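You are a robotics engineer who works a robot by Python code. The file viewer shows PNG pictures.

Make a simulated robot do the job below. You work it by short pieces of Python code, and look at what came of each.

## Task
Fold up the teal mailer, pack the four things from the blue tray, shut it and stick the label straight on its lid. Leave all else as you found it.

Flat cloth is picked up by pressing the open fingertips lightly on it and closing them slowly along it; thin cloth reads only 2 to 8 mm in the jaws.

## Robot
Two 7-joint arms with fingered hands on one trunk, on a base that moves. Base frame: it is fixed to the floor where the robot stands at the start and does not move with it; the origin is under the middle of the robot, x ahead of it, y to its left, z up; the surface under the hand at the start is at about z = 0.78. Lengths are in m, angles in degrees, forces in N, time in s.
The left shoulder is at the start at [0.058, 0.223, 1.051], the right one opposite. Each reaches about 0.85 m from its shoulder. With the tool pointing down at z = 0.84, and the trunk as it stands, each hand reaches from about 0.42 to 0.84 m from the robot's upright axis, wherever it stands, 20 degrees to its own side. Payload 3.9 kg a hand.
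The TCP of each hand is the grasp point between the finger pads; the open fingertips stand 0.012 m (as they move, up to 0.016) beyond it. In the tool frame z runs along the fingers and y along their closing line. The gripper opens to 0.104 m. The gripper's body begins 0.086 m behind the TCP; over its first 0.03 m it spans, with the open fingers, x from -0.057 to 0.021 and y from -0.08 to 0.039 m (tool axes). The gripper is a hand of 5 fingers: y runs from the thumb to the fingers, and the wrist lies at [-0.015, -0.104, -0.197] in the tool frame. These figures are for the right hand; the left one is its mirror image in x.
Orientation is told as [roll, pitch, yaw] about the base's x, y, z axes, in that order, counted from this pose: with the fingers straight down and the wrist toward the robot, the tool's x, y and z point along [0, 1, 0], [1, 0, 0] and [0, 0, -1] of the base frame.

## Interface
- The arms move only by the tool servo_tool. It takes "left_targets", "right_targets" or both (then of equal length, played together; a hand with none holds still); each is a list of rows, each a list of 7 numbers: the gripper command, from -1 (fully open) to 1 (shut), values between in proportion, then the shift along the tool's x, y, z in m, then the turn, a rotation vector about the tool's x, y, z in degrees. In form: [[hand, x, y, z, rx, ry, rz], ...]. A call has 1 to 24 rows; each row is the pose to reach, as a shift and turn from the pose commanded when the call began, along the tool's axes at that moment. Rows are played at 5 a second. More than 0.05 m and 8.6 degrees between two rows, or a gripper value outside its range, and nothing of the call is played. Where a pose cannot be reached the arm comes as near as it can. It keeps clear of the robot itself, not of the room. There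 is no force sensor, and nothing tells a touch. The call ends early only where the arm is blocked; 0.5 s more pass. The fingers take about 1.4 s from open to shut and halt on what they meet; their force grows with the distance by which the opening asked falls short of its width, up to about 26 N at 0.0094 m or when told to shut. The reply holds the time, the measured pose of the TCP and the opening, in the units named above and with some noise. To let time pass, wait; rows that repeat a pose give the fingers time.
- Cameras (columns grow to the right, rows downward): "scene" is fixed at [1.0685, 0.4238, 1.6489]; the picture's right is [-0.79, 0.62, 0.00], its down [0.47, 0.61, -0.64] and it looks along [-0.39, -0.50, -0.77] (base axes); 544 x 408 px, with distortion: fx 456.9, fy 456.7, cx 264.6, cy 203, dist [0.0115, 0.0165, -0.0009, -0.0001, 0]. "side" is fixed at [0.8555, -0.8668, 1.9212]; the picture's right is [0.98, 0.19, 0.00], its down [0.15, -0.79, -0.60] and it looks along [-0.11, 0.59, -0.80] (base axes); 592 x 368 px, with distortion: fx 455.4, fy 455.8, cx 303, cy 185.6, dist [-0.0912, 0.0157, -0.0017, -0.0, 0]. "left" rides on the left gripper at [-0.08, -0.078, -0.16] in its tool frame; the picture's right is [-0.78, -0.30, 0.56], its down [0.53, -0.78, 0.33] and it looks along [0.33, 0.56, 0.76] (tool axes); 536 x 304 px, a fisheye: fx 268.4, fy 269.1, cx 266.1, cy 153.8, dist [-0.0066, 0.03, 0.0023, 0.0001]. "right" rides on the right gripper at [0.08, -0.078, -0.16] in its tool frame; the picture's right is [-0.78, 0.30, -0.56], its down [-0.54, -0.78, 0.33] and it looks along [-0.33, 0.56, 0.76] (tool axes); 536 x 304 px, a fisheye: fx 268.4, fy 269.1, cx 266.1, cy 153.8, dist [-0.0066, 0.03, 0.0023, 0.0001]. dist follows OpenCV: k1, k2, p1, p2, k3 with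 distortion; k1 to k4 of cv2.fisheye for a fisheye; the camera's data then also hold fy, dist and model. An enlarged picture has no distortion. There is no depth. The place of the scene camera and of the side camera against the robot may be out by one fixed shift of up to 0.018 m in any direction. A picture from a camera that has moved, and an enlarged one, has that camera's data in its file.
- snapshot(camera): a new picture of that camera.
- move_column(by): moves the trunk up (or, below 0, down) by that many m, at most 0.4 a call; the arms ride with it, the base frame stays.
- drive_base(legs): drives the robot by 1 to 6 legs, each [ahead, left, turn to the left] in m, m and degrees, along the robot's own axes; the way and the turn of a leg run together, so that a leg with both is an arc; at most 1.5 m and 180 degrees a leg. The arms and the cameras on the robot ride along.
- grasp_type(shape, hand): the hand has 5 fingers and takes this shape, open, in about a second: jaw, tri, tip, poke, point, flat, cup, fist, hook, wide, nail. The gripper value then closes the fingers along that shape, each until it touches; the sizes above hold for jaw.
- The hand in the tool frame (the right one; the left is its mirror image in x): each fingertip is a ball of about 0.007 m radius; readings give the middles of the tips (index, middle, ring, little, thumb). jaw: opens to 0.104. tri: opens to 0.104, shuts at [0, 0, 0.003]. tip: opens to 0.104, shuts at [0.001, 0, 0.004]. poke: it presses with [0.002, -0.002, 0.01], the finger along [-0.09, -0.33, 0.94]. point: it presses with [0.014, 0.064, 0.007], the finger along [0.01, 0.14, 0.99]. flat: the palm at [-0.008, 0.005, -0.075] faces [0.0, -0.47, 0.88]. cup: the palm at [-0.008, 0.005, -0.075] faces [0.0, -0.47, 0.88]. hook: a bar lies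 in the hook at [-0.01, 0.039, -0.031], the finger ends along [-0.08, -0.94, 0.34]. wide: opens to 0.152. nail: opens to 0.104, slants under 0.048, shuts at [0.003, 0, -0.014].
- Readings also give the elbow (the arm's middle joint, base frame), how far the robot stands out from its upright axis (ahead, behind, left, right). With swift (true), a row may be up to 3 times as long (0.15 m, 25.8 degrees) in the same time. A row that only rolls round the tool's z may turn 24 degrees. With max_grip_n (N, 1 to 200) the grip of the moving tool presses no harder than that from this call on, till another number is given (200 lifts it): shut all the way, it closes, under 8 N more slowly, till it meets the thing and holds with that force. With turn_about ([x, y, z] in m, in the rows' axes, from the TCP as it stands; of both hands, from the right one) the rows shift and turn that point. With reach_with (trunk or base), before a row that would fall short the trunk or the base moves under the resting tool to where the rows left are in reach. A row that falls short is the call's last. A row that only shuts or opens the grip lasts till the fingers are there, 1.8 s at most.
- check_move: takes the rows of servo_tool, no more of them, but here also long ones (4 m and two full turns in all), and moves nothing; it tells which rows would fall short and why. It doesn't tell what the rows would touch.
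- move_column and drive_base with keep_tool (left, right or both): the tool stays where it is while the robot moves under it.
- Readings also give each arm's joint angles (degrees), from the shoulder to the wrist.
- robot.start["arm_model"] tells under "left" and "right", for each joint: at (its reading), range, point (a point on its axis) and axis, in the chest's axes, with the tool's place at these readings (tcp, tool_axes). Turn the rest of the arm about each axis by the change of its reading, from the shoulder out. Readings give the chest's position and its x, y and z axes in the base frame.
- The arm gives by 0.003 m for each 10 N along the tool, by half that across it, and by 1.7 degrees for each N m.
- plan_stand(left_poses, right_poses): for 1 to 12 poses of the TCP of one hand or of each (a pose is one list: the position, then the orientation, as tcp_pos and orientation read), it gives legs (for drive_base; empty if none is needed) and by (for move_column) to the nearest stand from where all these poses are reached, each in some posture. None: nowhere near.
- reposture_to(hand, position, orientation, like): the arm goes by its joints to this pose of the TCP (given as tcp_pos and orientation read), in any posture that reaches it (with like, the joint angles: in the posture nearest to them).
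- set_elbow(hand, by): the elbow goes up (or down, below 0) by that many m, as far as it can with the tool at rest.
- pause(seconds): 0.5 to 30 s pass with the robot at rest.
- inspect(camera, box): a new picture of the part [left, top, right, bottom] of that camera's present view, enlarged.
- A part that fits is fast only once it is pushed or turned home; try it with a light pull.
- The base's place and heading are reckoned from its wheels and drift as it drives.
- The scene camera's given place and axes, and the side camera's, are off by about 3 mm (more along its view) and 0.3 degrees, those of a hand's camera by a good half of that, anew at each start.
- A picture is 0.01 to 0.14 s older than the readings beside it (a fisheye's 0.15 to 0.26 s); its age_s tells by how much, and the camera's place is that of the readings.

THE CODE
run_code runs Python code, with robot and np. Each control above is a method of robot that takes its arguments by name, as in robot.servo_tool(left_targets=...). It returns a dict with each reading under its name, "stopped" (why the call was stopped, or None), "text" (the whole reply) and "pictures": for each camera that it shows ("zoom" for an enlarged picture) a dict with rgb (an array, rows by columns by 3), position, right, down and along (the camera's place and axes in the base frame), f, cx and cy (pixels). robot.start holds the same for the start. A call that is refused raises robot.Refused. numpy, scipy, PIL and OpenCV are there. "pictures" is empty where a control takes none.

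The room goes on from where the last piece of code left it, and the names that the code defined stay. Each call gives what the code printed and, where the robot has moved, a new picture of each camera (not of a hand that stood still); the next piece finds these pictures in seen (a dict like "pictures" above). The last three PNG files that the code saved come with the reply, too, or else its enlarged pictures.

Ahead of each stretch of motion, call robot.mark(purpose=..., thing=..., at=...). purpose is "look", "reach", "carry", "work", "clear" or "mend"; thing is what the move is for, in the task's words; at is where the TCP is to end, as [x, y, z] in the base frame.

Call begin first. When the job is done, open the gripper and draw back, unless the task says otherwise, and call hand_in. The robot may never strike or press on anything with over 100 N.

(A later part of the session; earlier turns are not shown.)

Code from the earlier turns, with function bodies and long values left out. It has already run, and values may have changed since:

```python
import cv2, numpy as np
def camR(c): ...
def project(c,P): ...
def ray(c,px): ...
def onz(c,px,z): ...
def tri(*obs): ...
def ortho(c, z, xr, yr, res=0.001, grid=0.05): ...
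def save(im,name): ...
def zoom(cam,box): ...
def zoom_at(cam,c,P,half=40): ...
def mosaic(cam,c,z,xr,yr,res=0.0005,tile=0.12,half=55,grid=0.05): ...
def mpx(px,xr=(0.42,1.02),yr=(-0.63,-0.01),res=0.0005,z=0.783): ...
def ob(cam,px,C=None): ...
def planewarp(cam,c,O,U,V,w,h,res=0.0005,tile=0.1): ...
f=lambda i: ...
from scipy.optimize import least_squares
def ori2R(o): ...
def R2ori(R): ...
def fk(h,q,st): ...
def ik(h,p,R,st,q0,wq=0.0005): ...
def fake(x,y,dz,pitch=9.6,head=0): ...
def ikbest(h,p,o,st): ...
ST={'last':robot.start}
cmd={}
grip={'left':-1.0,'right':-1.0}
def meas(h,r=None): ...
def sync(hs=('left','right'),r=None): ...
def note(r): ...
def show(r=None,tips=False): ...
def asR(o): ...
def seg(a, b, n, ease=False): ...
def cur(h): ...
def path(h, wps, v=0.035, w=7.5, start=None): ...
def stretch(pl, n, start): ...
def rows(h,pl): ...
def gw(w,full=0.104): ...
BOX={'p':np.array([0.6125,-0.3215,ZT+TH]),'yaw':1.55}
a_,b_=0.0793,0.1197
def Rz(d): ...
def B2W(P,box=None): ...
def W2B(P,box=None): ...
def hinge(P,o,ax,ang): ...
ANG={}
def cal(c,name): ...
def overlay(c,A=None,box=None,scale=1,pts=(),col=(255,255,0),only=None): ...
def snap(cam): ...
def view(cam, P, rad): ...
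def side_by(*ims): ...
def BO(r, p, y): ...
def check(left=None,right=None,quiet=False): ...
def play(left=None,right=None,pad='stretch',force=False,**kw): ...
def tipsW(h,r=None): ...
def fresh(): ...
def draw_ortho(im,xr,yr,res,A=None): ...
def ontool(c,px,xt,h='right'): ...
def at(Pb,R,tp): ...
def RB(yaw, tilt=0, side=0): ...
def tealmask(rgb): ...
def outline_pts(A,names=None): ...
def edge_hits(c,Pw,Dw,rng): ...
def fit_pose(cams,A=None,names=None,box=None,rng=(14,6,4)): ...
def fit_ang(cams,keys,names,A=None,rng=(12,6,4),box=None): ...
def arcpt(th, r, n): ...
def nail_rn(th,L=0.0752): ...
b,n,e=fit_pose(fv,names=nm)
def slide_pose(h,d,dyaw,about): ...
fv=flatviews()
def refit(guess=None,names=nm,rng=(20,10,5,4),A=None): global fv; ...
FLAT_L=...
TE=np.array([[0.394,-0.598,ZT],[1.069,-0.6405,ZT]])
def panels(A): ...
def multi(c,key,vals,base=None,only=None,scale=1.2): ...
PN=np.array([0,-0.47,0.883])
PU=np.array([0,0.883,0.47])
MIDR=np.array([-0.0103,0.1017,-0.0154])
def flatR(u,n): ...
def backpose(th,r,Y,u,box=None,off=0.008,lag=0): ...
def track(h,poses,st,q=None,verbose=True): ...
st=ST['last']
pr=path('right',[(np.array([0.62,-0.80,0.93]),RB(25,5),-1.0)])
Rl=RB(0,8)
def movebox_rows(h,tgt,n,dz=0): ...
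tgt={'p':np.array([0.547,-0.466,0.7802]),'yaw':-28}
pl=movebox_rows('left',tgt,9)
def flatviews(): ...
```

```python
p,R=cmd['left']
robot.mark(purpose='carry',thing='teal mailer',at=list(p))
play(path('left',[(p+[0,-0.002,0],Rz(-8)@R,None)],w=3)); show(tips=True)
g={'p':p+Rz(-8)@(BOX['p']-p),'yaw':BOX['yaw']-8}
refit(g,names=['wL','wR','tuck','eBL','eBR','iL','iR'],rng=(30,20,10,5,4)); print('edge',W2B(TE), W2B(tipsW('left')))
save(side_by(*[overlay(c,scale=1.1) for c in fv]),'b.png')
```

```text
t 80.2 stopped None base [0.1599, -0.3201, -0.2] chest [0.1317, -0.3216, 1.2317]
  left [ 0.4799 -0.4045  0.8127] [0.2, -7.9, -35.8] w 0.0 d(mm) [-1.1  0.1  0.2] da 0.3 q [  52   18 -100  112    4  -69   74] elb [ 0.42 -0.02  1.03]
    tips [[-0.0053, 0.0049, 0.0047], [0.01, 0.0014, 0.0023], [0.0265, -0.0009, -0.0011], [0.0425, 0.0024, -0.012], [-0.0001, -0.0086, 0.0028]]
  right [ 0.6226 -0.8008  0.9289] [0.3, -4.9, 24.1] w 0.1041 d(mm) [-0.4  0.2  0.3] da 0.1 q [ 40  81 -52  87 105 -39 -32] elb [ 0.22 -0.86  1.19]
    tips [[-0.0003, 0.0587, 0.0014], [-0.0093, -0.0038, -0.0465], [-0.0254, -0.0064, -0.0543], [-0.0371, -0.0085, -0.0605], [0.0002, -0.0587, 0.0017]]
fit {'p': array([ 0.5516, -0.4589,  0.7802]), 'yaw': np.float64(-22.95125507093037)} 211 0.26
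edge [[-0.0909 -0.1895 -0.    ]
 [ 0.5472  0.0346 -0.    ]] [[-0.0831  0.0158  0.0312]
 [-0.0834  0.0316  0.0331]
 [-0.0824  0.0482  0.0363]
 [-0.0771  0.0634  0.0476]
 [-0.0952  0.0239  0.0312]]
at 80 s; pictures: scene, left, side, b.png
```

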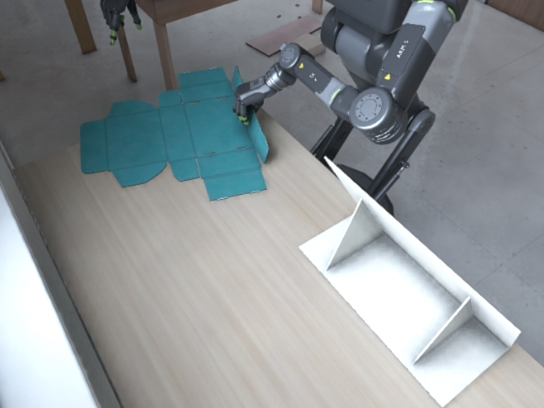

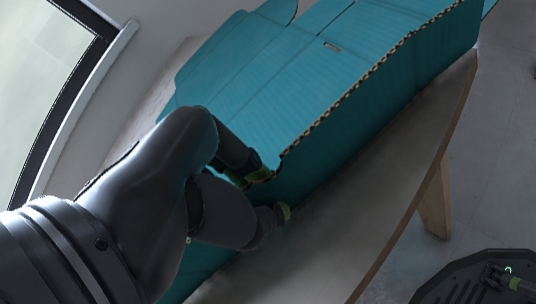

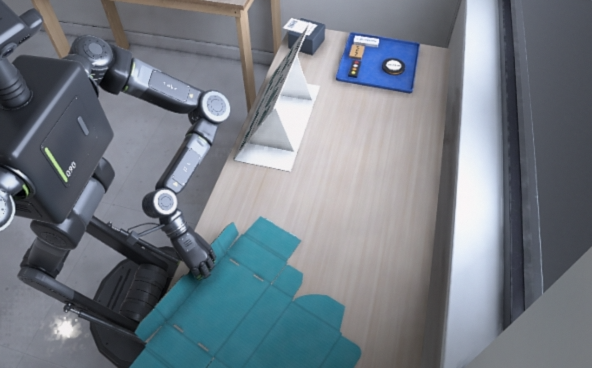

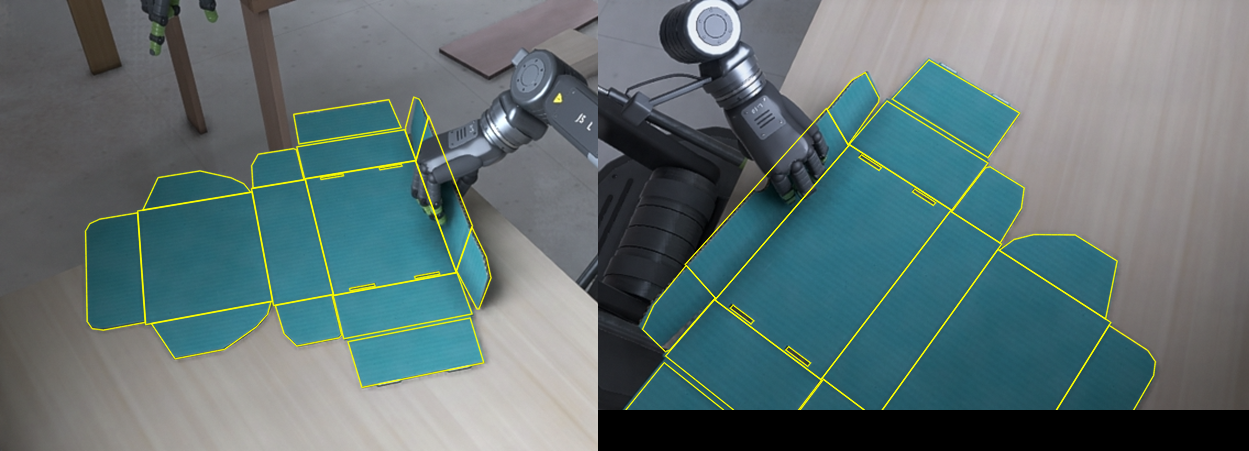

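```python
def uvec(th,beta,heel):
    t=np.radians(th); rh=np.array([np.cos(t),0,np.sin(t)]); nh=np.array([-np.sin(t),0,np.cos(t)])
    return np.array([0,np.cos(np.radians(beta)),0])-np.sin(np.radians(beta))*rh-np.sin(np.radians(heel))*nh
def bp(th,off=0.008):
    r_=np.interp(th,[0,60,100,144],[0.081,0.074,0.067,0.060]); Y=np.interp(th,[12,60,110],[-0.116,-0.08,-0.055])
    return backpose(th,r_,Y,uvec(th,np.interp(th,[0,45,90,144],[-15,0,12,12]),np.interp(th,[0,60,120],[5,5,-3])),off=off)
st=ST['last']
for dz in (0,-0.08):
    s2=st if dz==0 else {**st,**fake(0.132,-0.32,0.096,4.5)}
    print(dz, s2['chest position']); poses=[bp(th) for th in (0,20,40,60,90,120,144)]
    track('right',poses,s2,[5,23,13,45,135,-85,56])
```

```text
0 [0.1317, -0.3216, 1.2317]
  e 0.006 7.0 [  28.   27.    7.    7.  131. -100.   47.] elb [ 0.32 -0.69  0.98] wr [ 0.46 -0.83  0.75]
  e 0.010 11.4 [  31.   29.   -2.    7.  132. -106.   32.] elb [ 0.33 -0.7   1.  ] wr [ 0.48 -0.85  0.78]
  e 0.009 10.2 [  36.   31.  -13.    7.  129. -111.   13.] elb [ 0.35 -0.71  1.01] wr [ 0.52 -0.86  0.81]
  e 0.003 3.1 [  42.   34.  -60.   12.  161. -112.   -9.] elb [ 0.36 -0.71  1.03] wr [ 0.56 -0.85  0.84]
  e 0.000 0.0 [ 36.  51. -58.  52. 150. -89. -26.] elb [ 0.3  -0.79  1.06] wr [ 0.56 -0.82  0.9 ]
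  e 0.000 0.0 [ 27.  59. -55.  74. 142. -68. -46.] elb [ 0.26 -0.82  1.08] wr [ 0.52 -0.79  0.92]
  e 0.000 0.0 [ 16.  64. -50.  86. 139. -48. -66.] elb [ 0.22 -0.83  1.08] wr [ 0.47 -0.76  0.92]
-0.08 [ 0.1509 -0.32    1.1495]
  e 0.000 0.0 [ 13.  28.  13.  48. 139. -91.  65.] elb [ 0.25 -0.7   0.87] wr [ 0.48 -0.84  0.73]
  e 0.000 0.0 [  24.   30.    9.   36.  134. -106.   48.] elb [ 0.3  -0.71  0.89] wr [ 0.52 -0.86  0.74]
  e 0.000 0.0 [  28.   32.    4.   38.  129. -112.   33.] elb [ 0.32 -0.72  0.9 ] wr [ 0.56 -0.86  0.78]
  e 0.000 0.0 [  24.   33.    5.   53.  123. -110.   22.] elb [ 0.3  -0.72  0.9 ] wr [ 0.57 -0.85  0.83]
  e 0.000 0.0 [  18.   36.    6.   74.  113. -106.    6.] elb [ 0.27 -0.74  0.9 ] wr [ 0.56 -0.82  0.9 ]
  e 0.000 0.0 [  8.  35.  11.  91. 102. -99. -15.] elb [ 0.22 -0.73  0.88] wr [ 0.52 -0.79  0.92]
  e 0.000 0.0 [ -3.  32.  16. 103.  93. -89. -35.] elb [ 0.17 -0.72  0.87] wr [ 0.47 -0.76  0.92]
at 80 s; pictures: none, as the robot has not moved
```

```python
robot.mark(purpose='reach',thing='back wall of the teal mailer',at=list(bp(0)[0]))
IDXL=np.array([-0.0058,0.037,0.0044]); Rl=RB(0,-8)
p,R=cmd['left']
pl=path('left',[(p+[0,0,0.002],None,gw(0.05)),(at([-0.035,-0.02,0.03],Rl,IDXL),Rl,gw(0.06),0.02)])
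play(pl,max_grip_n=200)
r=note(robot.move_column(by=-0.08,keep_tool='left')); sync(); show()
r=note(robot.grasp_type(shape='flat',hand='right')); grip['right']=-1.0
refit(names=['wL','wR','tuck','eBL','eBR','iL','iR'])
pl=path('left',[(at([-0.028,-0.025,0.021],Rl,IDXL),Rl,None),(at([-0.028,-0.025,0.0095],Rl,IDXL),Rl,None,0.006)])
def bp(th,off=0.008,dY=0):
    r_=np.interp(th,[0,60,100,144],[0.081,0.074,0.067,0.060]); Y=np.interp(th,[12,60,110],[-0.116,-0.08,-0.055])
    return backpose(th,r_,Y+dY,uvec(th,np.interp(th,[0,45,90,144],[-15,0,12,12]),np.interp(th,[0,25,70,120],[5,12,12,0])),off=off)
pa,Ra=bp(0,0.04,-0.125)
pr=path('right',[(pa,Ra,None)])
FLAT_R=FLAT_L*[-1,1,1]
HP=np.vstack([FLAT_R,[[0.08,-0.078,-0.16],[-0.015,-0.104,-0.197]]])
for p,R,g in pr[::2]+[pr[-1]]: print(W2B(HP[[1,3,4,5,6]]@R.T+p).round(2).tolist())
print(check(pl,pr))
```

```text
t 83.4 stopped None base [0.1599, -0.3201, -0.2] chest [0.1476, -0.3229, 1.1534]
  left [ 0.4812 -0.4448  0.8178] [0.3, 8.0, -23.1] w 0.0579 d(mm) [0. 0. 0.] da 0.0 q [ 61   2 -87 109  31 -95  75] elb [ 0.47 -0.1   0.98]
  right [ 0.6202 -0.8001  0.848 ] [0.3, -4.9, 24.1] w 0.1041 d(mm) [0. 0. 0.] da 0.0 q [ 23  82 -31  90 102 -40 -30] elb [ 0.22 -0.87  1.1 ]
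fit {'p': array([ 0.5545, -0.487 ,  0.7802]), 'yaw': np.float64(-18.389810421086448)} 204 0.26
[[0.25, -0.22, 0.09], [0.25, -0.28, 0.09], [0.17, -0.21, 0.12], [0.06, -0.29, 0.23], [0.1, -0.38, 0.26]]
[[0.25, -0.23, 0.07], [0.25, -0.29, 0.07], [0.19, -0.23, 0.12], [0.09, -0.31, 0.25], [0.13, -0.41, 0.25]]
[[0.25, -0.24, 0.05], [0.25, -0.3, 0.05], [0.2, -0.24, 0.12], [0.13, -0.33, 0.25], [0.16, -0.43, 0.23]]
[[0.25, -0.25, 0.04], [0.24, -0.3, 0.02], [0.21, -0.25, 0.11], [0.16, -0.36, 0.24], [0.18, -0.46, 0.2]]
[[0.25, -0.25, 0.02], [0.23, -0.3, -0.0], [0.22, -0.27, 0.1], [0.2, -0.39, 0.22], [0.2, -0.48, 0.17]]
[[0.24, -0.26, -0.0], [0.22, -0.3, -0.02], [0.23, -0.28, 0.08], [0.22, -0.42, 0.19], [0.21, -0.5, 0.13]]
[[0.23, -0.26, -0.02], [0.2, -0.3, -0.04], [0.24, -0.29, 0.06], [0.24, -0.44, 0.15], [0.21, -0.51, 0.08]]
[[0.21, -0.26, -0.03], [0.18, -0.29, -0.05], [0.24, -0.3, 0.04], [0.25, -0.46, 0.11], [0.2, -0.52, 0.04]]
[[0.2, -0.25, -0.04], [0.16, -0.29, -0.05], [0.23, -0.31, 0.02], [0.25, -0.48, 0.06], [0.18, -0.53, 0.0]]
[[0.19, -0.25, -0.04], [0.14, -0.28, -0.05], [0.23, -0.31, -0.0], [0.24, -0.49, 0.02], [0.15, -0.52, -0.03]]
[[0.17, -0.25, -0.04], [0.12, -0.27, -0.05], [0.22, -0.31, -0.02], [0.22, -0.49, -0.03], [0.12, -0.51, -0.06]]
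[[0.16, -0.24, -0.04], [0.11, -0.26, -0.04], [0.2, -0.31, -0.04], [0.19, -0.49, -0.06], [0.09, -0.5, -0.08]]
[[0.16, -0.24, -0.04], [0.11, -0.26, -0.04], [0.2, -0.31, -0.04], [0.19, -0.49, -0.06], [0.09, -0.5, -0.08]]
right right hand would fall short: row 9, 10, 11, 12, 13, 14, 15, 16, 17, 18, 19, 20, 21, 22, 23 (row 9: the arm is stretched; short by 0.003 m and 7.0 degrees; the last pose is in reach with the trunk moved by -0.15 m; with reach_with the robot looks for a place from which the rows are in reach)
False
at 84 s; pictures: scene, right, left, side, 513_zoom.png, 514_zoom.png
```

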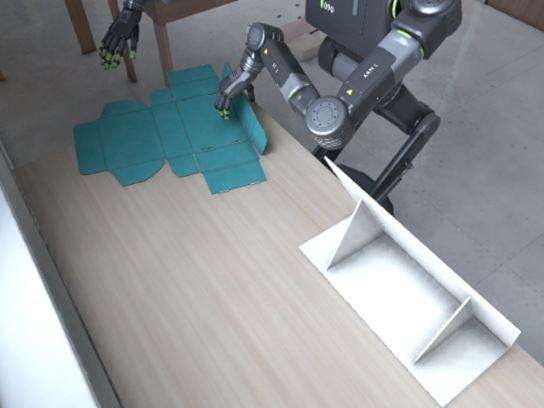

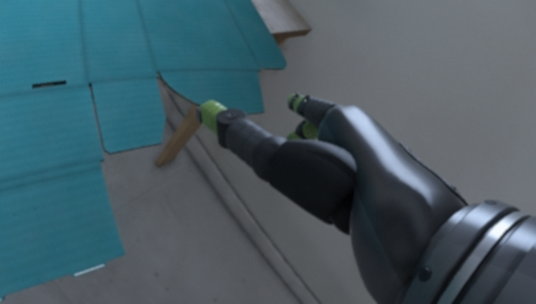

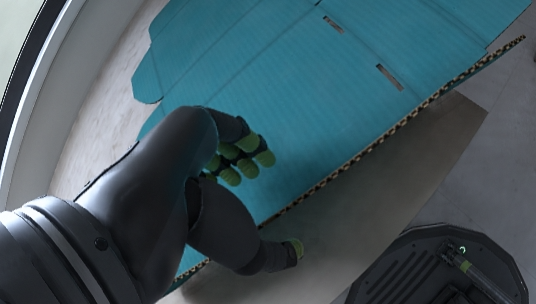

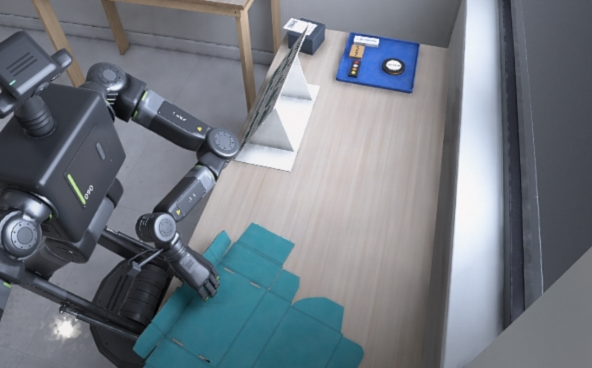

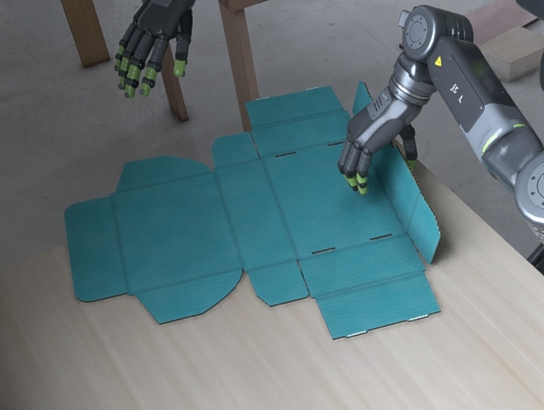

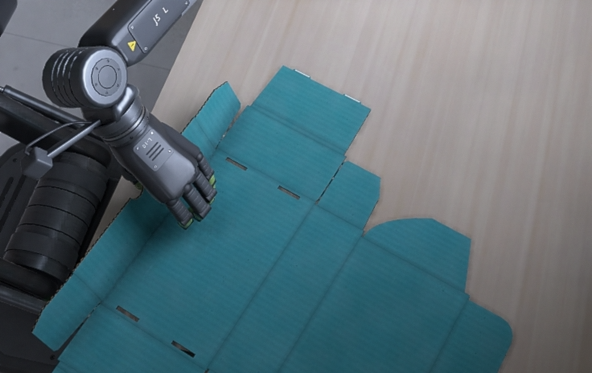

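```python
print('edge',W2B(TE), 'left tips',W2B(tipsW('left'))[[0,4]])
# sphere model of the flat right hand (tool frame)
P0=np.array([-0.008,0.005,-0.075]); WX=np.array([1.,0,0]); 
def fp(w,u,n): return P0+w*WX+u*PU+n*PN
SPH_FLAT=[]
for tip,w in zip(FLAT_R[:4],(0.012,-0.006,-0.022,-0.038)):
    m=fp(w,0.02,-0.012)
    for t in np.linspace(0,1,6): SPH_FLAT.append((m+(tip-m)*t,0.009))
m=fp(0.015,-0.04,-0.003)
for t in np.linspace(0,1,6): SPH_FLAT.append((m+(FLAT_R[4]-m)*t,0.017-0.008*t))
for u_,n_ in ((0.005,-0.016),(-0.025,-0.018),(-0.055,-0.022)):
    for w in (-0.03,-0.008,0.012): SPH_FLAT.append((fp(w,u_,n_),0.019))
for t in (0,0.33,0.66,1): SPH_FLAT.append((fp(-0.007,-0.075,-0.022)*(1-t)+np.array([-0.015,-0.104,-0.197])*t,0.034+0.012*t))
SPH_FLAT.append((np.array([0.085,-0.085,-0.17]),0.025))
def poly_dist(P,Q):
    n=np.cross(Q[1]-Q[0],Q[2]-Q[1]); 
    if np.linalg.norm(n)<1e-9: n=np.cross(Q[1]-Q[0],Q[-1]-Q[0])
    n/=np.linalg.norm(n); d=(P-Q[0])@n; inside=np.ones(len(P),bool); de=np.full(len(P),9.)
    for i in range(len(Q)):
        a,b=Q[i],Q[(i+1)%len(Q)]; e=b-a; inside&=(np.cross(e,P-a)@n)>=0
        t=np.clip((P-a)@e/(e@e),0,1); de=np.minimum(de,np.linalg.norm(P-a-t[:,None]*e,axis=1))
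    return np.where(inside,np.abs(d),de)
def table_dist(P):
    e=(TE[1]-TE[0])/np.linalg.norm(TE[1]-TE[0]); nl=np.array([-e[1],e[0],0]); q=P-TE[0]
    d=np.stack([-(q@e),-(q@nl),np.maximum(q[:,2],-0.025-q[:,2])],1); return np.where((d<0).all(1),d.max(1),np.linalg.norm(np.maximum(d,0),axis=1))
def clear(sph,p,R,A,names=None):
    C=np.array([s[0] for s in sph])@R.T+p; r=np.array([s[1] for s in sph]); Cb=W2B(C); out={}
    for k,Q in panels(A).items():
        if k.startswith('slot') or (names and k not in names): continue
        out[k]=round(float((poly_dist(Cb,Q)-r).min())*1000)
    out['table']=round(float((table_dist(C)-r).min())*1000); return out
def bp(th,off=0.008,dY=0):
    r_=np.interp(th,[0,60,100,144],[0.079,0.074,0.067,0.060]); Y=np.interp(th,[12,60,110],[-0.100,-0.07,-0.05])
    return backpose(th,r_,Y+dY,uvec(th,np.interp(th,[0,45,90,144],[-18,-3,12,12]),np.interp(th,[0,25,70,120],[8,16,16,0])),off=off)
st=ST['last']; q=[5,23,13,45,135,-85,56]
for th in (0,10,20,30,40,60,90,120,144):
    p,R=bp(th); q=track('right',[(p,R)],st,q)[0]; print('      ',th,clear(SPH_FLAT,p,R,{**ANG,'B':th},['oR','iR','eBR','wR','B','lid','base']))
```

```text
edge [[-0.1173 -0.1559 -0.    ]
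 [ 0.5367  0.0167 -0.    ]] left tips [[-0.0475  0.0076  0.0306]
 [-0.1206  0.0201  0.0417]]
  e 0.000 0.0 [ 18.  29.  10.  42. 135. -92.  66.] elb [ 0.28 -0.71  0.88] wr [ 0.51 -0.85  0.74]
       0 {'base': 19, 'B': -5, 'eBR': -5, 'lid': 2, 'wR': 2, 'oR': 7, 'iR': -8, 'table': 3}
  e 0.000 0.0 [ 22.  31.   8.  40. 133. -97.  58.] elb [ 0.29 -0.71  0.89] wr [ 0.52 -0.86  0.76]
       10 {'base': 19, 'B': -5, 'eBR': -6, 'lid': 2, 'wR': -1, 'oR': 7, 'iR': -3, 'table': 5}
  e 0.000 0.0 [ 23.  32.   7.  42. 130. -99.  52.] elb [ 0.3  -0.72  0.9 ] wr [ 0.53 -0.86  0.78]
       20 {'base': 20, 'B': -8, 'eBR': -10, 'lid': 1, 'wR': -9, 'oR': 10, 'iR': 3, 'table': 7}
  e 0.000 0.0 [  23.   32.    7.   45.  128. -101.   45.] elb [ 0.3  -0.72  0.9 ] wr [ 0.54 -0.86  0.8 ]
       30 {'base': 20, 'B': -9, 'eBR': -15, 'lid': 1, 'wR': -7, 'oR': 14, 'iR': 11, 'table': 13}
  e 0.000 0.0 [  24.   33.    6.   47.  126. -103.   37.] elb [ 0.3  -0.72  0.9 ] wr [ 0.55 -0.86  0.81]
       40 {'base': 21, 'B': -9, 'eBR': -15, 'lid': 0, 'wR': -7, 'oR': 20, 'iR': 19, 'table': 16}
  e 0.000 0.0 [  21.   34.    6.   58.  121. -104.   24.] elb [ 0.29 -0.73  0.9 ] wr [ 0.56 -0.85  0.85]
       60 {'base': 23, 'B': -9, 'eBR': -15, 'lid': -1, 'wR': -7, 'oR': 25, 'iR': 34, 'table': 22}
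  e 0.000 0.0 [  17.   36.    6.   73.  112. -103.    4.] elb [ 0.27 -0.74  0.9 ] wr [ 0.55 -0.83  0.9 ]
       90 {'base': 25, 'B': -6, 'eBR': -3, 'lid': -5, 'wR': -13, 'oR': 30, 'iR': 54, 'table': 27}
  e 0.000 0.0 [  12.   37.    7.   82.  104. -101.  -21.] elb [ 0.24 -0.74  0.9 ] wr [ 0.54 -0.81  0.92]
       120 {'base': 20, 'B': 0, 'eBR': 9, 'lid': 4, 'wR': 4, 'oR': 29, 'iR': 56, 'table': 23}
  e 0.000 0.0 [  1.  34.  14.  93.  97. -92. -42.] elb [ 0.19 -0.73  0.88] wr [ 0.49 -0.79  0.91]
       144 {'base': 13, 'B': 0, 'eBR': 9, 'lid': 4, 'wR': 4, 'oR': 23, 'iR': 47, 'table': 16}
at 84 s; pictures: none, as the robot has not moved
```

```python
def fpose(tip,u,n):
    R=Rz(BOX['yaw'])@flatR(u,n); return B2W(tip)-R@MIDR,R
def bp(th,off=0.008,dY=0):
    r_=np.interp(th,[0,60,100,144],[0.079,0.074,0.067,0.060]); Y=np.interp(th,[12,60,110],[-0.102,-0.07,-0.05])
    return backpose(th,r_,Y+dY,uvec(th,np.interp(th,[0,45,90,144],[-16,-3,12,12]),np.interp(th,[0,25,70,120],[4,14,14,0])),off=off)
w1=fpose([0.19,-0.315,0.02],(0.9,0.35,-0.25),(-0.3,1,0.3)); w2=fpose([0.16,-0.30,-0.04],(0.85,0.5,0),(0,0.3,1)); w3=fpose([0.158,-0.18,-0.035],(0.5,0.86,0),(0,0,1)); w4=bp(0,0.016)
pr=path('right',[(*w1,None),(*w2,None),(*w3,None),(*w4,None,0.02)],w=8.2)
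for p,R,g in pr[::3]+[pr[-1]]:
    c=clear(SPH_FLAT,p,R,ANG); k=min(c,key=c.get); print(k,c[k],end=' | ')
pl=path('left',[(at([-0.028,-0.01,0.021],Rl,IDXL),RB(0,-8),None,0.01),(at([-0.028,-0.01,0.0095],RB(0,-8),IDXL),RB(0,-8),None,0.006)])
print(len(pr),check(pl,pr))
```

```text
wR 96 | wR 109 | wR 119 | iR 114 | iR 81 | iR 64 | iR 60 | iR 54 | eBR 34 | eBR 19 | B 6 | B 6 | 31 True
at 84 s; pictures: scene, side
```

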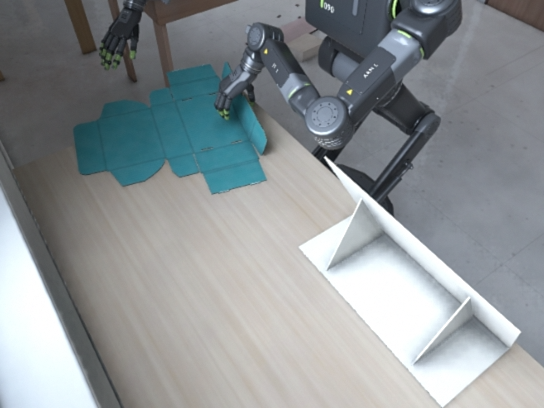

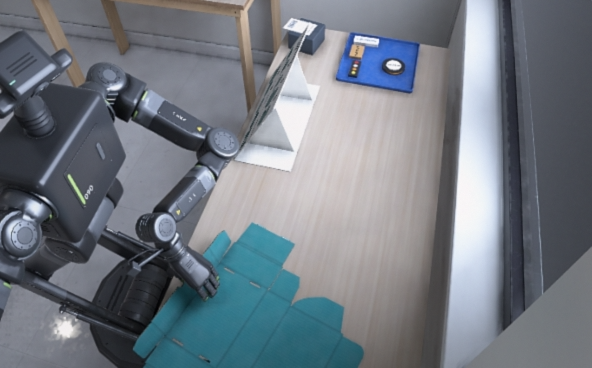

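```python
Rl=RB(0,-8)
pl=path('left',[(at([-0.034,-0.002,0.02],Rl,IDXL),Rl,None,0.008),(at([-0.034,-0.002,0.0095],Rl,IDXL),Rl,None,0.005)])
robot.mark(purpose='reach',thing='back wall of the teal mailer',at=list(pr[-1][0]))
play(pl,pr,pad='hold'); show(tips=True)
refit(names=['wL','wR','tuck','eBL','eBR','iL','iR']); print(W2B(tipsW('left'))); print(W2B(tipsW('right')))
```

```text
t 93.4 stopped None base [0.1599, -0.3201, -0.2] chest [0.1472, -0.3217, 1.1496]
  left [ 0.4918 -0.4628  0.7997] [-0.3, 7.2, -18.0] w 0.0542 d(mm) [ 2.6 -1.4  3.2] da 1.0 q [ 59  -1 -87 103  28 -95  79] elb [ 0.46 -0.13  0.96]
    tips [[-0.0055, 0.0359, 0.0036], [0.0117, 0.0328, 0.0044], [0.0282, 0.0266, 0.0012], [0.0434, 0.0295, -0.0116], [-0.0007, -0.0351, 0.0025]]
  right [ 0.6364 -0.7038  0.8303] [-180.0, 32.2, 55.7] w 0.0001 d(mm) [-0.5  0.2  1.8] da 0.2 q [  27   27   16   26  127 -103   62] elb [ 0.32 -0.7   0.89]
    tips [[0.0107, 0.0927, -0.0201], [-0.0114, 0.1067, -0.0194], [-0.0331, 0.0968, -0.0244], [-0.0541, 0.0757, -0.0368], [0.04, 0.0563, -0.0472]]
fit {'p': array([ 0.557 , -0.4888,  0.7802]), 'yaw': np.float64(-18.24058460494342)} 204 0.5
[[-0.0349 -0.0011  0.0142]
 [-0.0381  0.0161  0.0137]
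 [-0.044   0.0326  0.0175]
 [-0.0396  0.0479  0.0298]
 [-0.1052  0.0034  0.0241]]
[[ 0.1717 -0.1172 -0.0136]
 [ 0.1539 -0.0993 -0.0205]
 [ 0.13   -0.104  -0.0194]
 [ 0.103  -0.1217 -0.0187]
 [ 0.1874 -0.1688 -0.0171]]
at 93 s; pictures: scene, right, left, side, 525_zoom.png, 526_zoom.png
```

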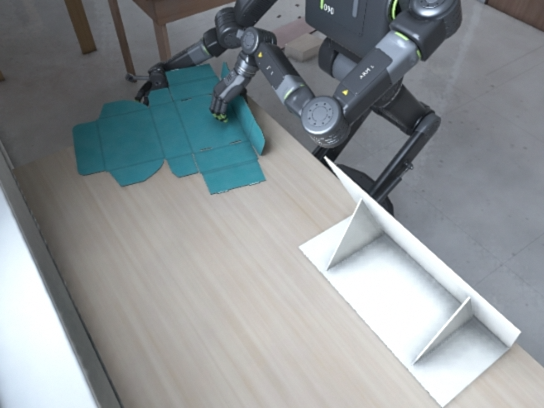

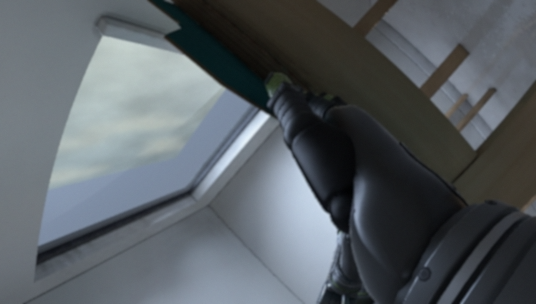

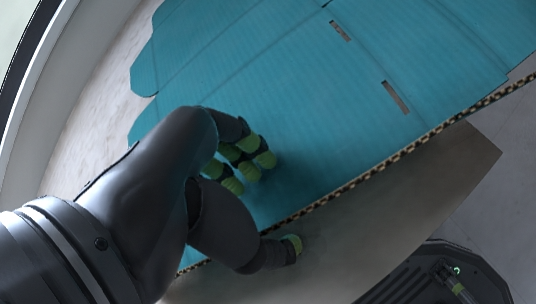

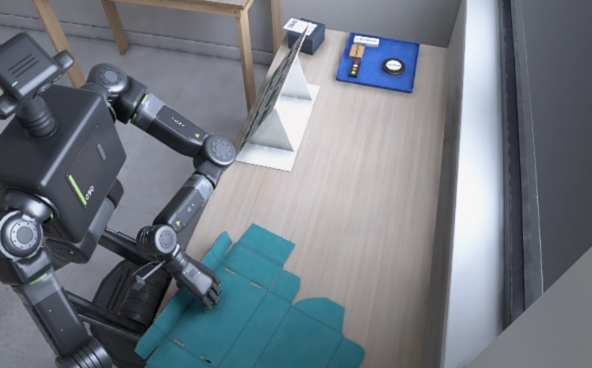

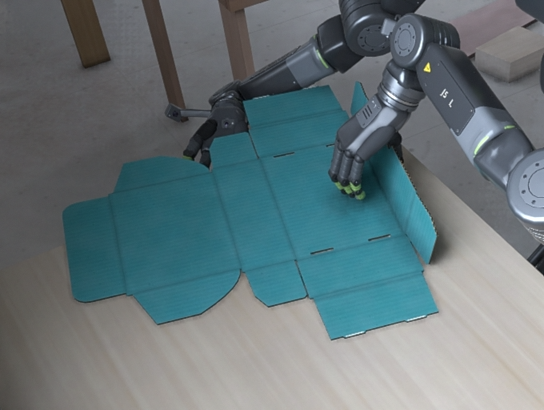

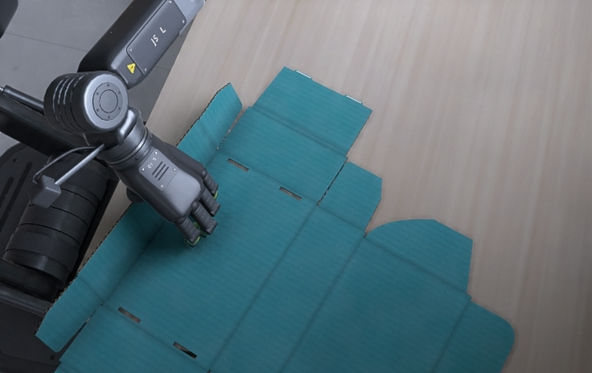

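```python
pr=[(*bp(th,0.004),-1.0) for th in [0,6,13,20,27,34,41,48,55,62,69,76,83,90]]
robot.mark(purpose='work',thing='back wall of the teal mailer',at=list(pr[-1][0]))
play(None,pr); show(tips=True)
refit(names=['iL','iR','eFL'],A={**ANG,'B':90}); print(W2B(tipsW('left'))); print(W2B(tipsW('right')))
save(side_by(*[overlay(c,{**ANG,'B':90},scale=1.3) for c in fv]),'b.png')
```

```text
t 96.6 stopped None base [0.1599, -0.32, -0.2] chest [0.1472, -0.322, 1.1499]
  left [ 0.4915 -0.4619  0.7984] [0.0, 7.6, -17.9] w 0.0505 d(mm) [ 2.3 -0.5  1.9] da 0.6 q [ 59  -1 -87 103  28 -95  79] elb [ 0.46 -0.13  0.96]
    tips [[-0.0063, 0.0308, 0.0032], [0.0105, 0.0326, 0.0034], [0.0278, 0.0265, 0.001], [0.042, 0.0288, -0.0121], [-0.0002, -0.0347, 0.0021]]
  right [ 0.5311 -0.6149  0.8738] [82.6, 9.7, 34.6] w 0.0001 d(mm) [ 1.2 -1.2 -0.4] da 0.3 q [  18   39    3   73  115 -102    3] elb [ 0.27 -0.75  0.91]
    tips [[0.0117, 0.0959, -0.0245], [-0.0113, 0.1059, -0.0201], [-0.0331, 0.0968, -0.0244], [-0.0541, 0.0757, -0.0368], [0.0388, 0.0572, -0.0459]]
fit {'p': array([ 0.5499, -0.4854,  0.7802]), 'yaw': np.float64(-16.522747056599904)} 34 0.58
[[-0.0327 -0.0011  0.0137]
 [-0.0305  0.0156  0.0132]
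 [-0.0358  0.0331  0.0164]
 [-0.0315  0.0472  0.0291]
 [-0.0973  0.0065  0.0234]]
[[ 0.0975 -0.0683  0.0947]
 [ 0.1001 -0.0628  0.07  ]
 [ 0.0978 -0.077   0.0507]
 [ 0.0944 -0.1051  0.0353]
 [ 0.0905 -0.1052  0.1304]]
at 97 s; pictures: scene, right, left, side, b.png
```

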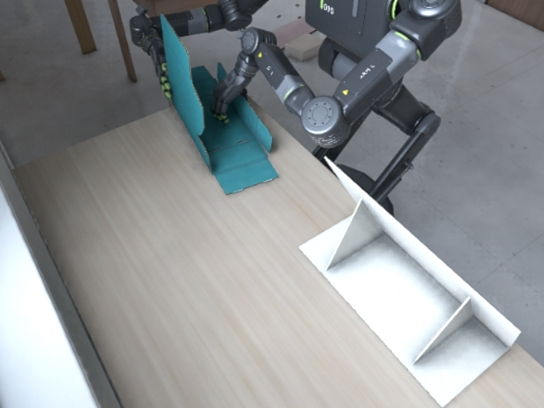

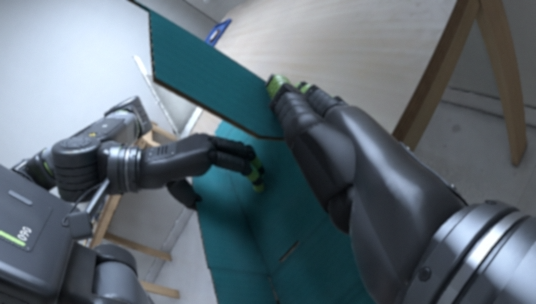

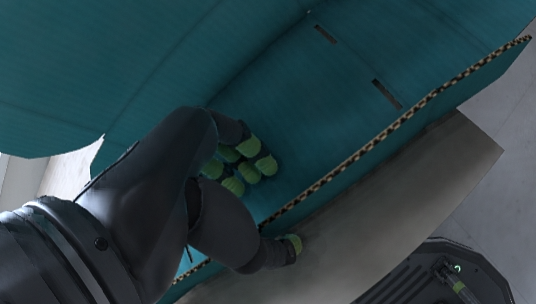

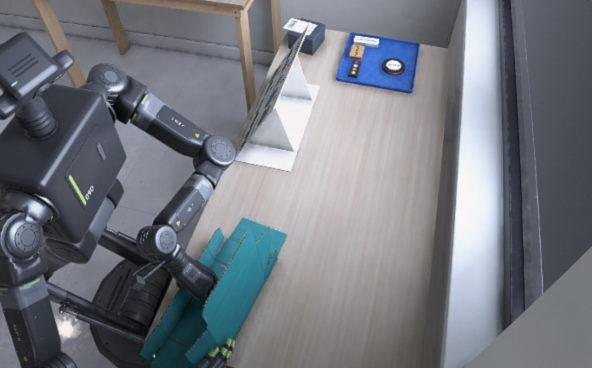

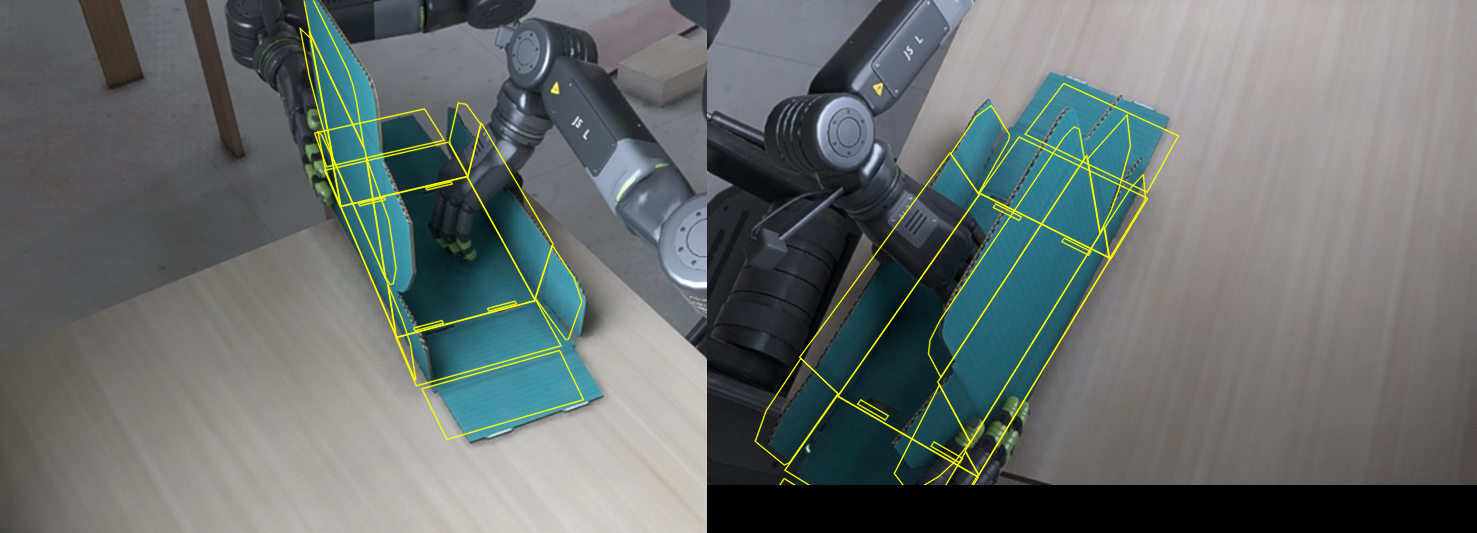

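```python
def fit_pts(obs,keys=(),A=None,pose=True,box=None,show_res=True):
    # obs: (cam, panel, corner index or box point, pixel)
    A=dict(ANG if A is None else A); box=dict(box or BOX)
    x0=np.r_[box['p'][:2],box['yaw'],[A.get(k,0.) for k in keys]]
    def un(x): return ({'p':np.array([x[0],x[1],box['p'][2]]),'yaw':x[2]} if pose else box),{**A,**dict(zip(keys,x[3:]))}
    def f(x):
        b,a=un(x); P=panels(a); return np.concatenate([project(c,B2W(P[k][i],b))-np.array(px) for c,k,i,px in obs]+[(x[3:]-x0[3:])*0.01,(x[:3]-x0[:3])*1e-3])
    s=least_squares(f,x0,x_scale=[0.001,0.001,0.3]+[1]*len(keys)); b,a=un(s.x)
    if show_res: print(b,{k:round(a[k],1) for k in keys},'res',s.fun[:2*len(obs)].round(1))
    return b,a
s=1.3; sc_,sd_=fv
b,_=fit_pts([(sc_,'iL',2,(471/s,443/s)),(sc_,'iL',1,(603/s,397/s)),(sd_,'iL',1,((1050-707)/s,73/s)),(sd_,'iL',2,((1168-707)/s,119/s))]); BOX.update(b)
ANG['B']=90
print(W2B(tipsW('left'))); print(W2B(tipsW('right'))); print(W2B(TE))
save(side_by(*[overlay(c,scale=1.3) for c in fv]),'b.png')
```

```text
{'p': array([ 0.5497, -0.4752,  0.7802]), 'yaw': np.float64(-12.950468650936882)} {} res [-0.7 -0.1 -0.2 -0.1 -0.  -0.2 -0.5 -0.7]
[[-0.0303 -0.0089  0.0137]
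 [-0.0271  0.0077  0.0132]
 [-0.0313  0.0254  0.0164]
 [-0.0261  0.0392  0.0291]
 [-0.0943  0.0027  0.0234]]
[[ 0.0954 -0.0841  0.0947]
 [ 0.0984 -0.0788  0.07  ]
 [ 0.0952 -0.0928  0.0507]
 [ 0.09   -0.1206  0.0353]
 [ 0.0861 -0.1205  0.1304]]
[[-0.1243 -0.1545 -0.    ]
 [ 0.5431 -0.0447 -0.    ]]
at 97 s; pictures: b.png
```

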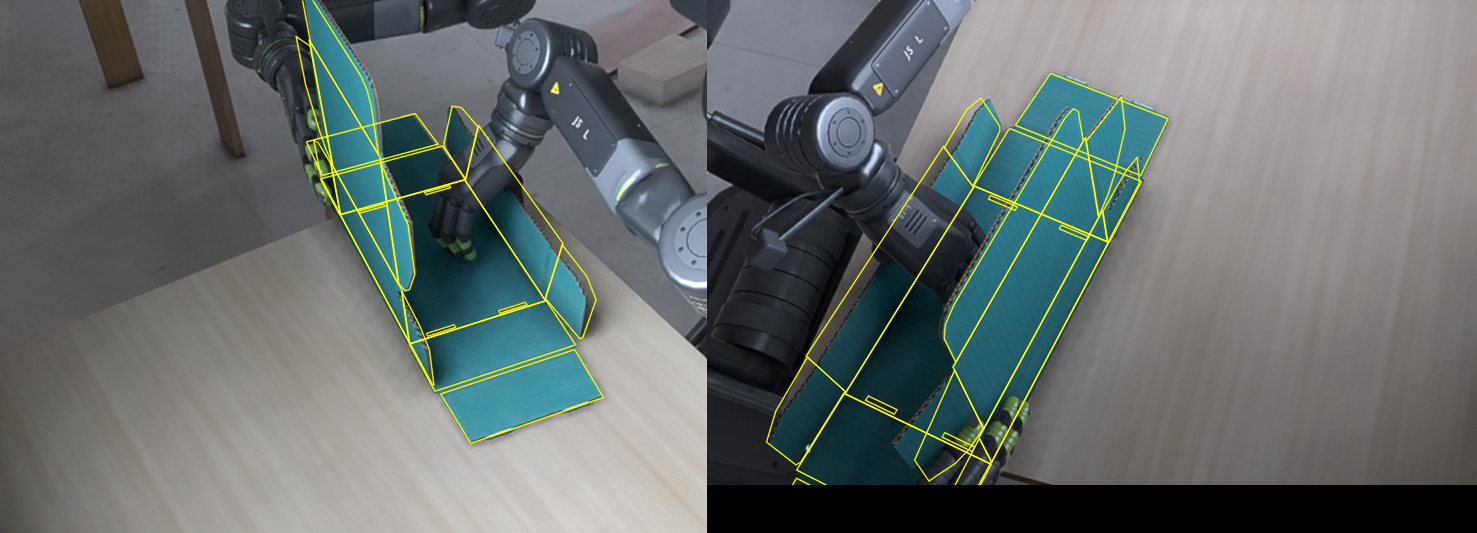

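```python
def bp2(th):
    r_=np.interp(th,[90,146],[0.068,0.062]); Y=np.interp(th,[90,120],[-0.075,-0.055]); lag=np.interp(th,[105,146],[0,20])
    return backpose(th,r_,Y,uvec(th-lag,12,np.interp(th,[90,115],[8,0])),off=0.004+np.interp(th,[105,146],[0,0.004]),lag=lag)
ths=[94,100,106,112,118,124,130,136,141,145,148]
pr=[(*bp2(th),-1.0) for th in ths]
p0,R0l=cmd['left']; a=(p0+[0,0,-0.002],R0l,grip['left'])
Rl2=RB(0,8); IDX2=np.array([-0.0058,0.026,0.004]); e=(at([-0.048,-0.005,0.019],Rl2,IDX2),Rl2,gw(0.038))
pl=[a]*4+seg(a,e,4)+[e]*3
for th,(p,R,g) in list(zip(ths,pr))[::2]: print(th,clear(SPH_FLAT,p,R,{**ANG,'B':th},['oR','eBR','wR','B','lid','base']))
robot.mark(purpose='work',thing='back wall of the teal mailer',at=list(pr[-1][0]))
play(pl,pr); show(tips=True); print(W2B(tipsW('left'))); print(W2B(tipsW('right')))
fv=flatviews(); save(side_by(*[overlay(c,{**ANG,'B':142,'lid':-15},scale=1.3) for c in fv]),'b.png')
```

```text
94 {'base': 23, 'B': -8, 'eBR': -5, 'lid': -1, 'wR': -11, 'oR': 24, 'table': 26}
106 {'base': 22, 'B': -6, 'eBR': -2, 'lid': -2, 'wR': -4, 'oR': 25, 'table': 25}
118 {'base': 19, 'B': -7, 'eBR': 2, 'lid': 3, 'wR': 8, 'oR': 26, 'table': 22}
130 {'base': 14, 'B': -9, 'eBR': 1, 'lid': 6, 'wR': 14, 'oR': 21, 'table': 17}
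141 {'base': 8, 'B': -7, 'eBR': -1, 'lid': 7, 'wR': 17, 'oR': 16, 'table': 11}
148 {'base': 4, 'B': -7, 'eBR': -1, 'lid': 8, 'wR': 18, 'oR': 13, 'table': 7}
t 99.4 stopped None base [0.1599, -0.3201, -0.2] chest [0.1468, -0.3215, 1.1496]
  left [ 0.4768 -0.4567  0.7962] [-0.4, -7.3, -12.8] w 0.0393 d(mm) [-0.7  1.1 -0.6] da 0.8 q [  57   -1  -97  110    9 -101   92] elb [ 0.45 -0.13  0.95]
    tips [[-0.0055, 0.0255, 0.0038], [0.0107, 0.0256, 0.0031], [0.0278, 0.0265, 0.001], [0.042, 0.0288, -0.0121], [0.0007, -0.0296, 0.0029]]
  right [ 0.4906 -0.5989  0.8089] [50.1, -9.3, 47.8] w 0.0958 d(mm) [ 2.7 -0.8  3.1] da 1.5 q [  9  43  -1  86 109 -93 -34] elb [ 0.23 -0.77  0.91]
    tips [[0.0118, 0.096, -0.0243], [-0.0112, 0.1056, -0.0185], [-0.0311, 0.0976, -0.023], [-0.0541, 0.0757, -0.0368], [0.0402, 0.0566, -0.0467]]
[[-0.0494 -0.0037  0.0182]
 [-0.0495  0.0125  0.0188]
 [-0.0489  0.0296  0.0209]
 [-0.0483  0.0439  0.0341]
 [-0.1042  0.0023  0.0121]]
[[ 0.0241 -0.06    0.0712]
 [ 0.0394 -0.0537  0.0517]
 [ 0.0507 -0.0668  0.0382]
 [ 0.0629 -0.0968  0.026 ]
 [ 0.0013 -0.0985  0.1005]]
at 99 s; pictures: scene, right, left, side, b.png
```

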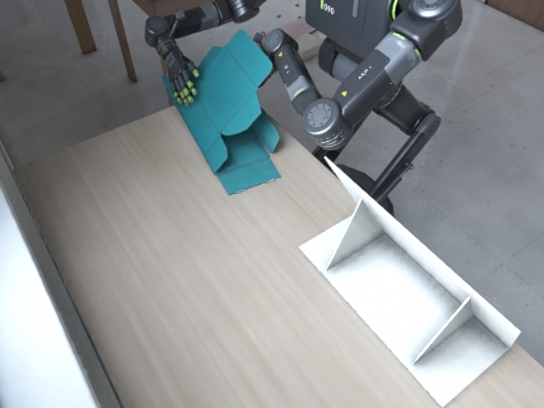

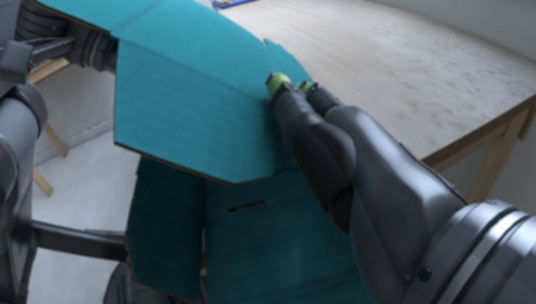

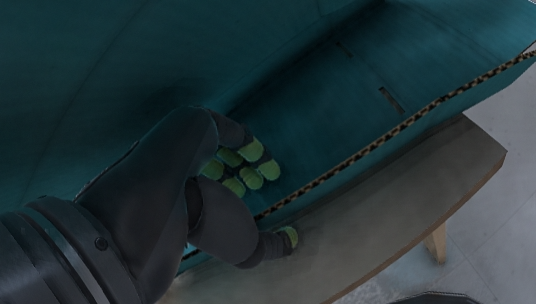

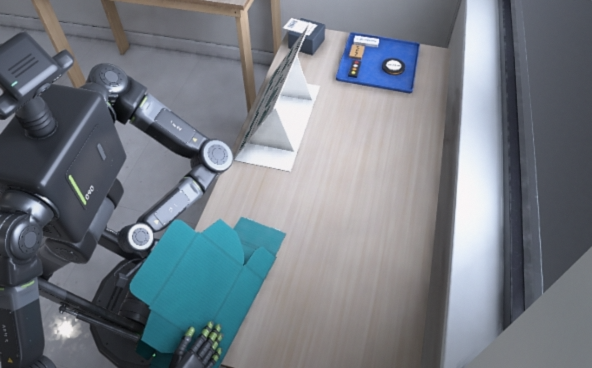

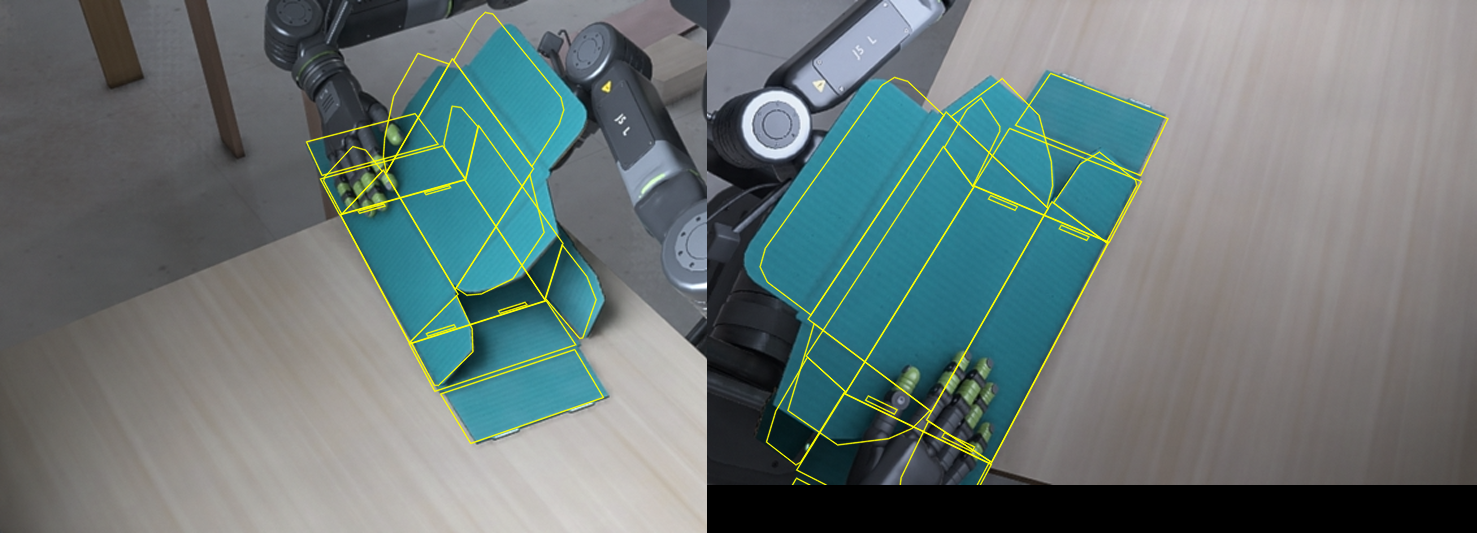

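```python
p,R=cmd['right']; nW=Rz(BOX['yaw'])@np.array([-0.55,0,-0.83])
pr=path('right',[(p+nW*0.008,None,None,0.004)])
play(None,pr); show()
fv=flatviews(); zz=view('scene',B2W([0.04,0.15,0.03]),0.08)
def bp3(th,Y,beta=12): return backpose(th,0.066,Y,uvec(th,beta,2),off=0.010)
pr=path('right',[(*bp2(141),None),(*bp2(128),None),(*bp3(112,-0.07),None),(*bp3(98,-0.09),None),(*bp3(84,-0.12,18),None),(*bp3(72,-0.15,22),None),(*fpose([0.13,-0.225,0.09],(0.45,0.7,-0.55),(-0.8,0.3,-0.4)),None)])
robot.mark(purpose='clear',thing='back wall of the teal mailer',at=list(pr[-1][0]))
play(None,pr); show()
fv=flatviews()
b,n,e=fit_pose(fv,names=['iL'],rng=(10,5,4)); print(b,n,e)
save(side_by(*[overlay(c,{**ANG,'B':72},scale=1.3) for c in fv]),'b.png'); save(multi(zz,'B',[140,150],only=['B','eBL']),'a.png')
```

```text
t 100.3 stopped None base [0.1599, -0.3201, -0.2] chest [0.1458, -0.3218, 1.1504]
  left [ 0.4764 -0.4566  0.7965] [-0.4, -7.3, -12.8] w 0.0389 d(mm) [-1.1  1.2 -0.3] da 0.8 q [  57   -1  -97  110    9 -101   92] elb [ 0.45 -0.13  0.95]
  right [ 0.4875 -0.5993  0.8034] [49.7, -9.7, 47.8] w 0.0958 d(mm) [ 3.9 -2.2  4.2] da 2.0 q [  7  43   0  86 109 -93 -35] elb [ 0.22 -0.77  0.91]
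right right hand would fall short: row 10 (row 10: joint 6 at its end (1 is at the shoulder); short by 0.016 m and 5.0 degrees; another posture of the arm reaches the last pose; with reach_with the robot looks for a place from which the rows are in reach)
Traceback (most recent call last):
  File "code58", line 9, in <module>
    play(None,pr); show()
    ~~~~^^^^^^^^^
  File "code15", line 11, in play
    if not force and not check(left,right): raise RuntimeError('not in reach; nothing played')
                                            ^^^^^^^^^^^^^^^^^^^^^^^^^^^^^^^^^^^^^^^^^^^^^^^^^^
RuntimeError: not in reach; nothing played
at 100 s; pictures: scene, right, side, 541_zoom.png, 542_zoom.png, 544_zoom.png
```

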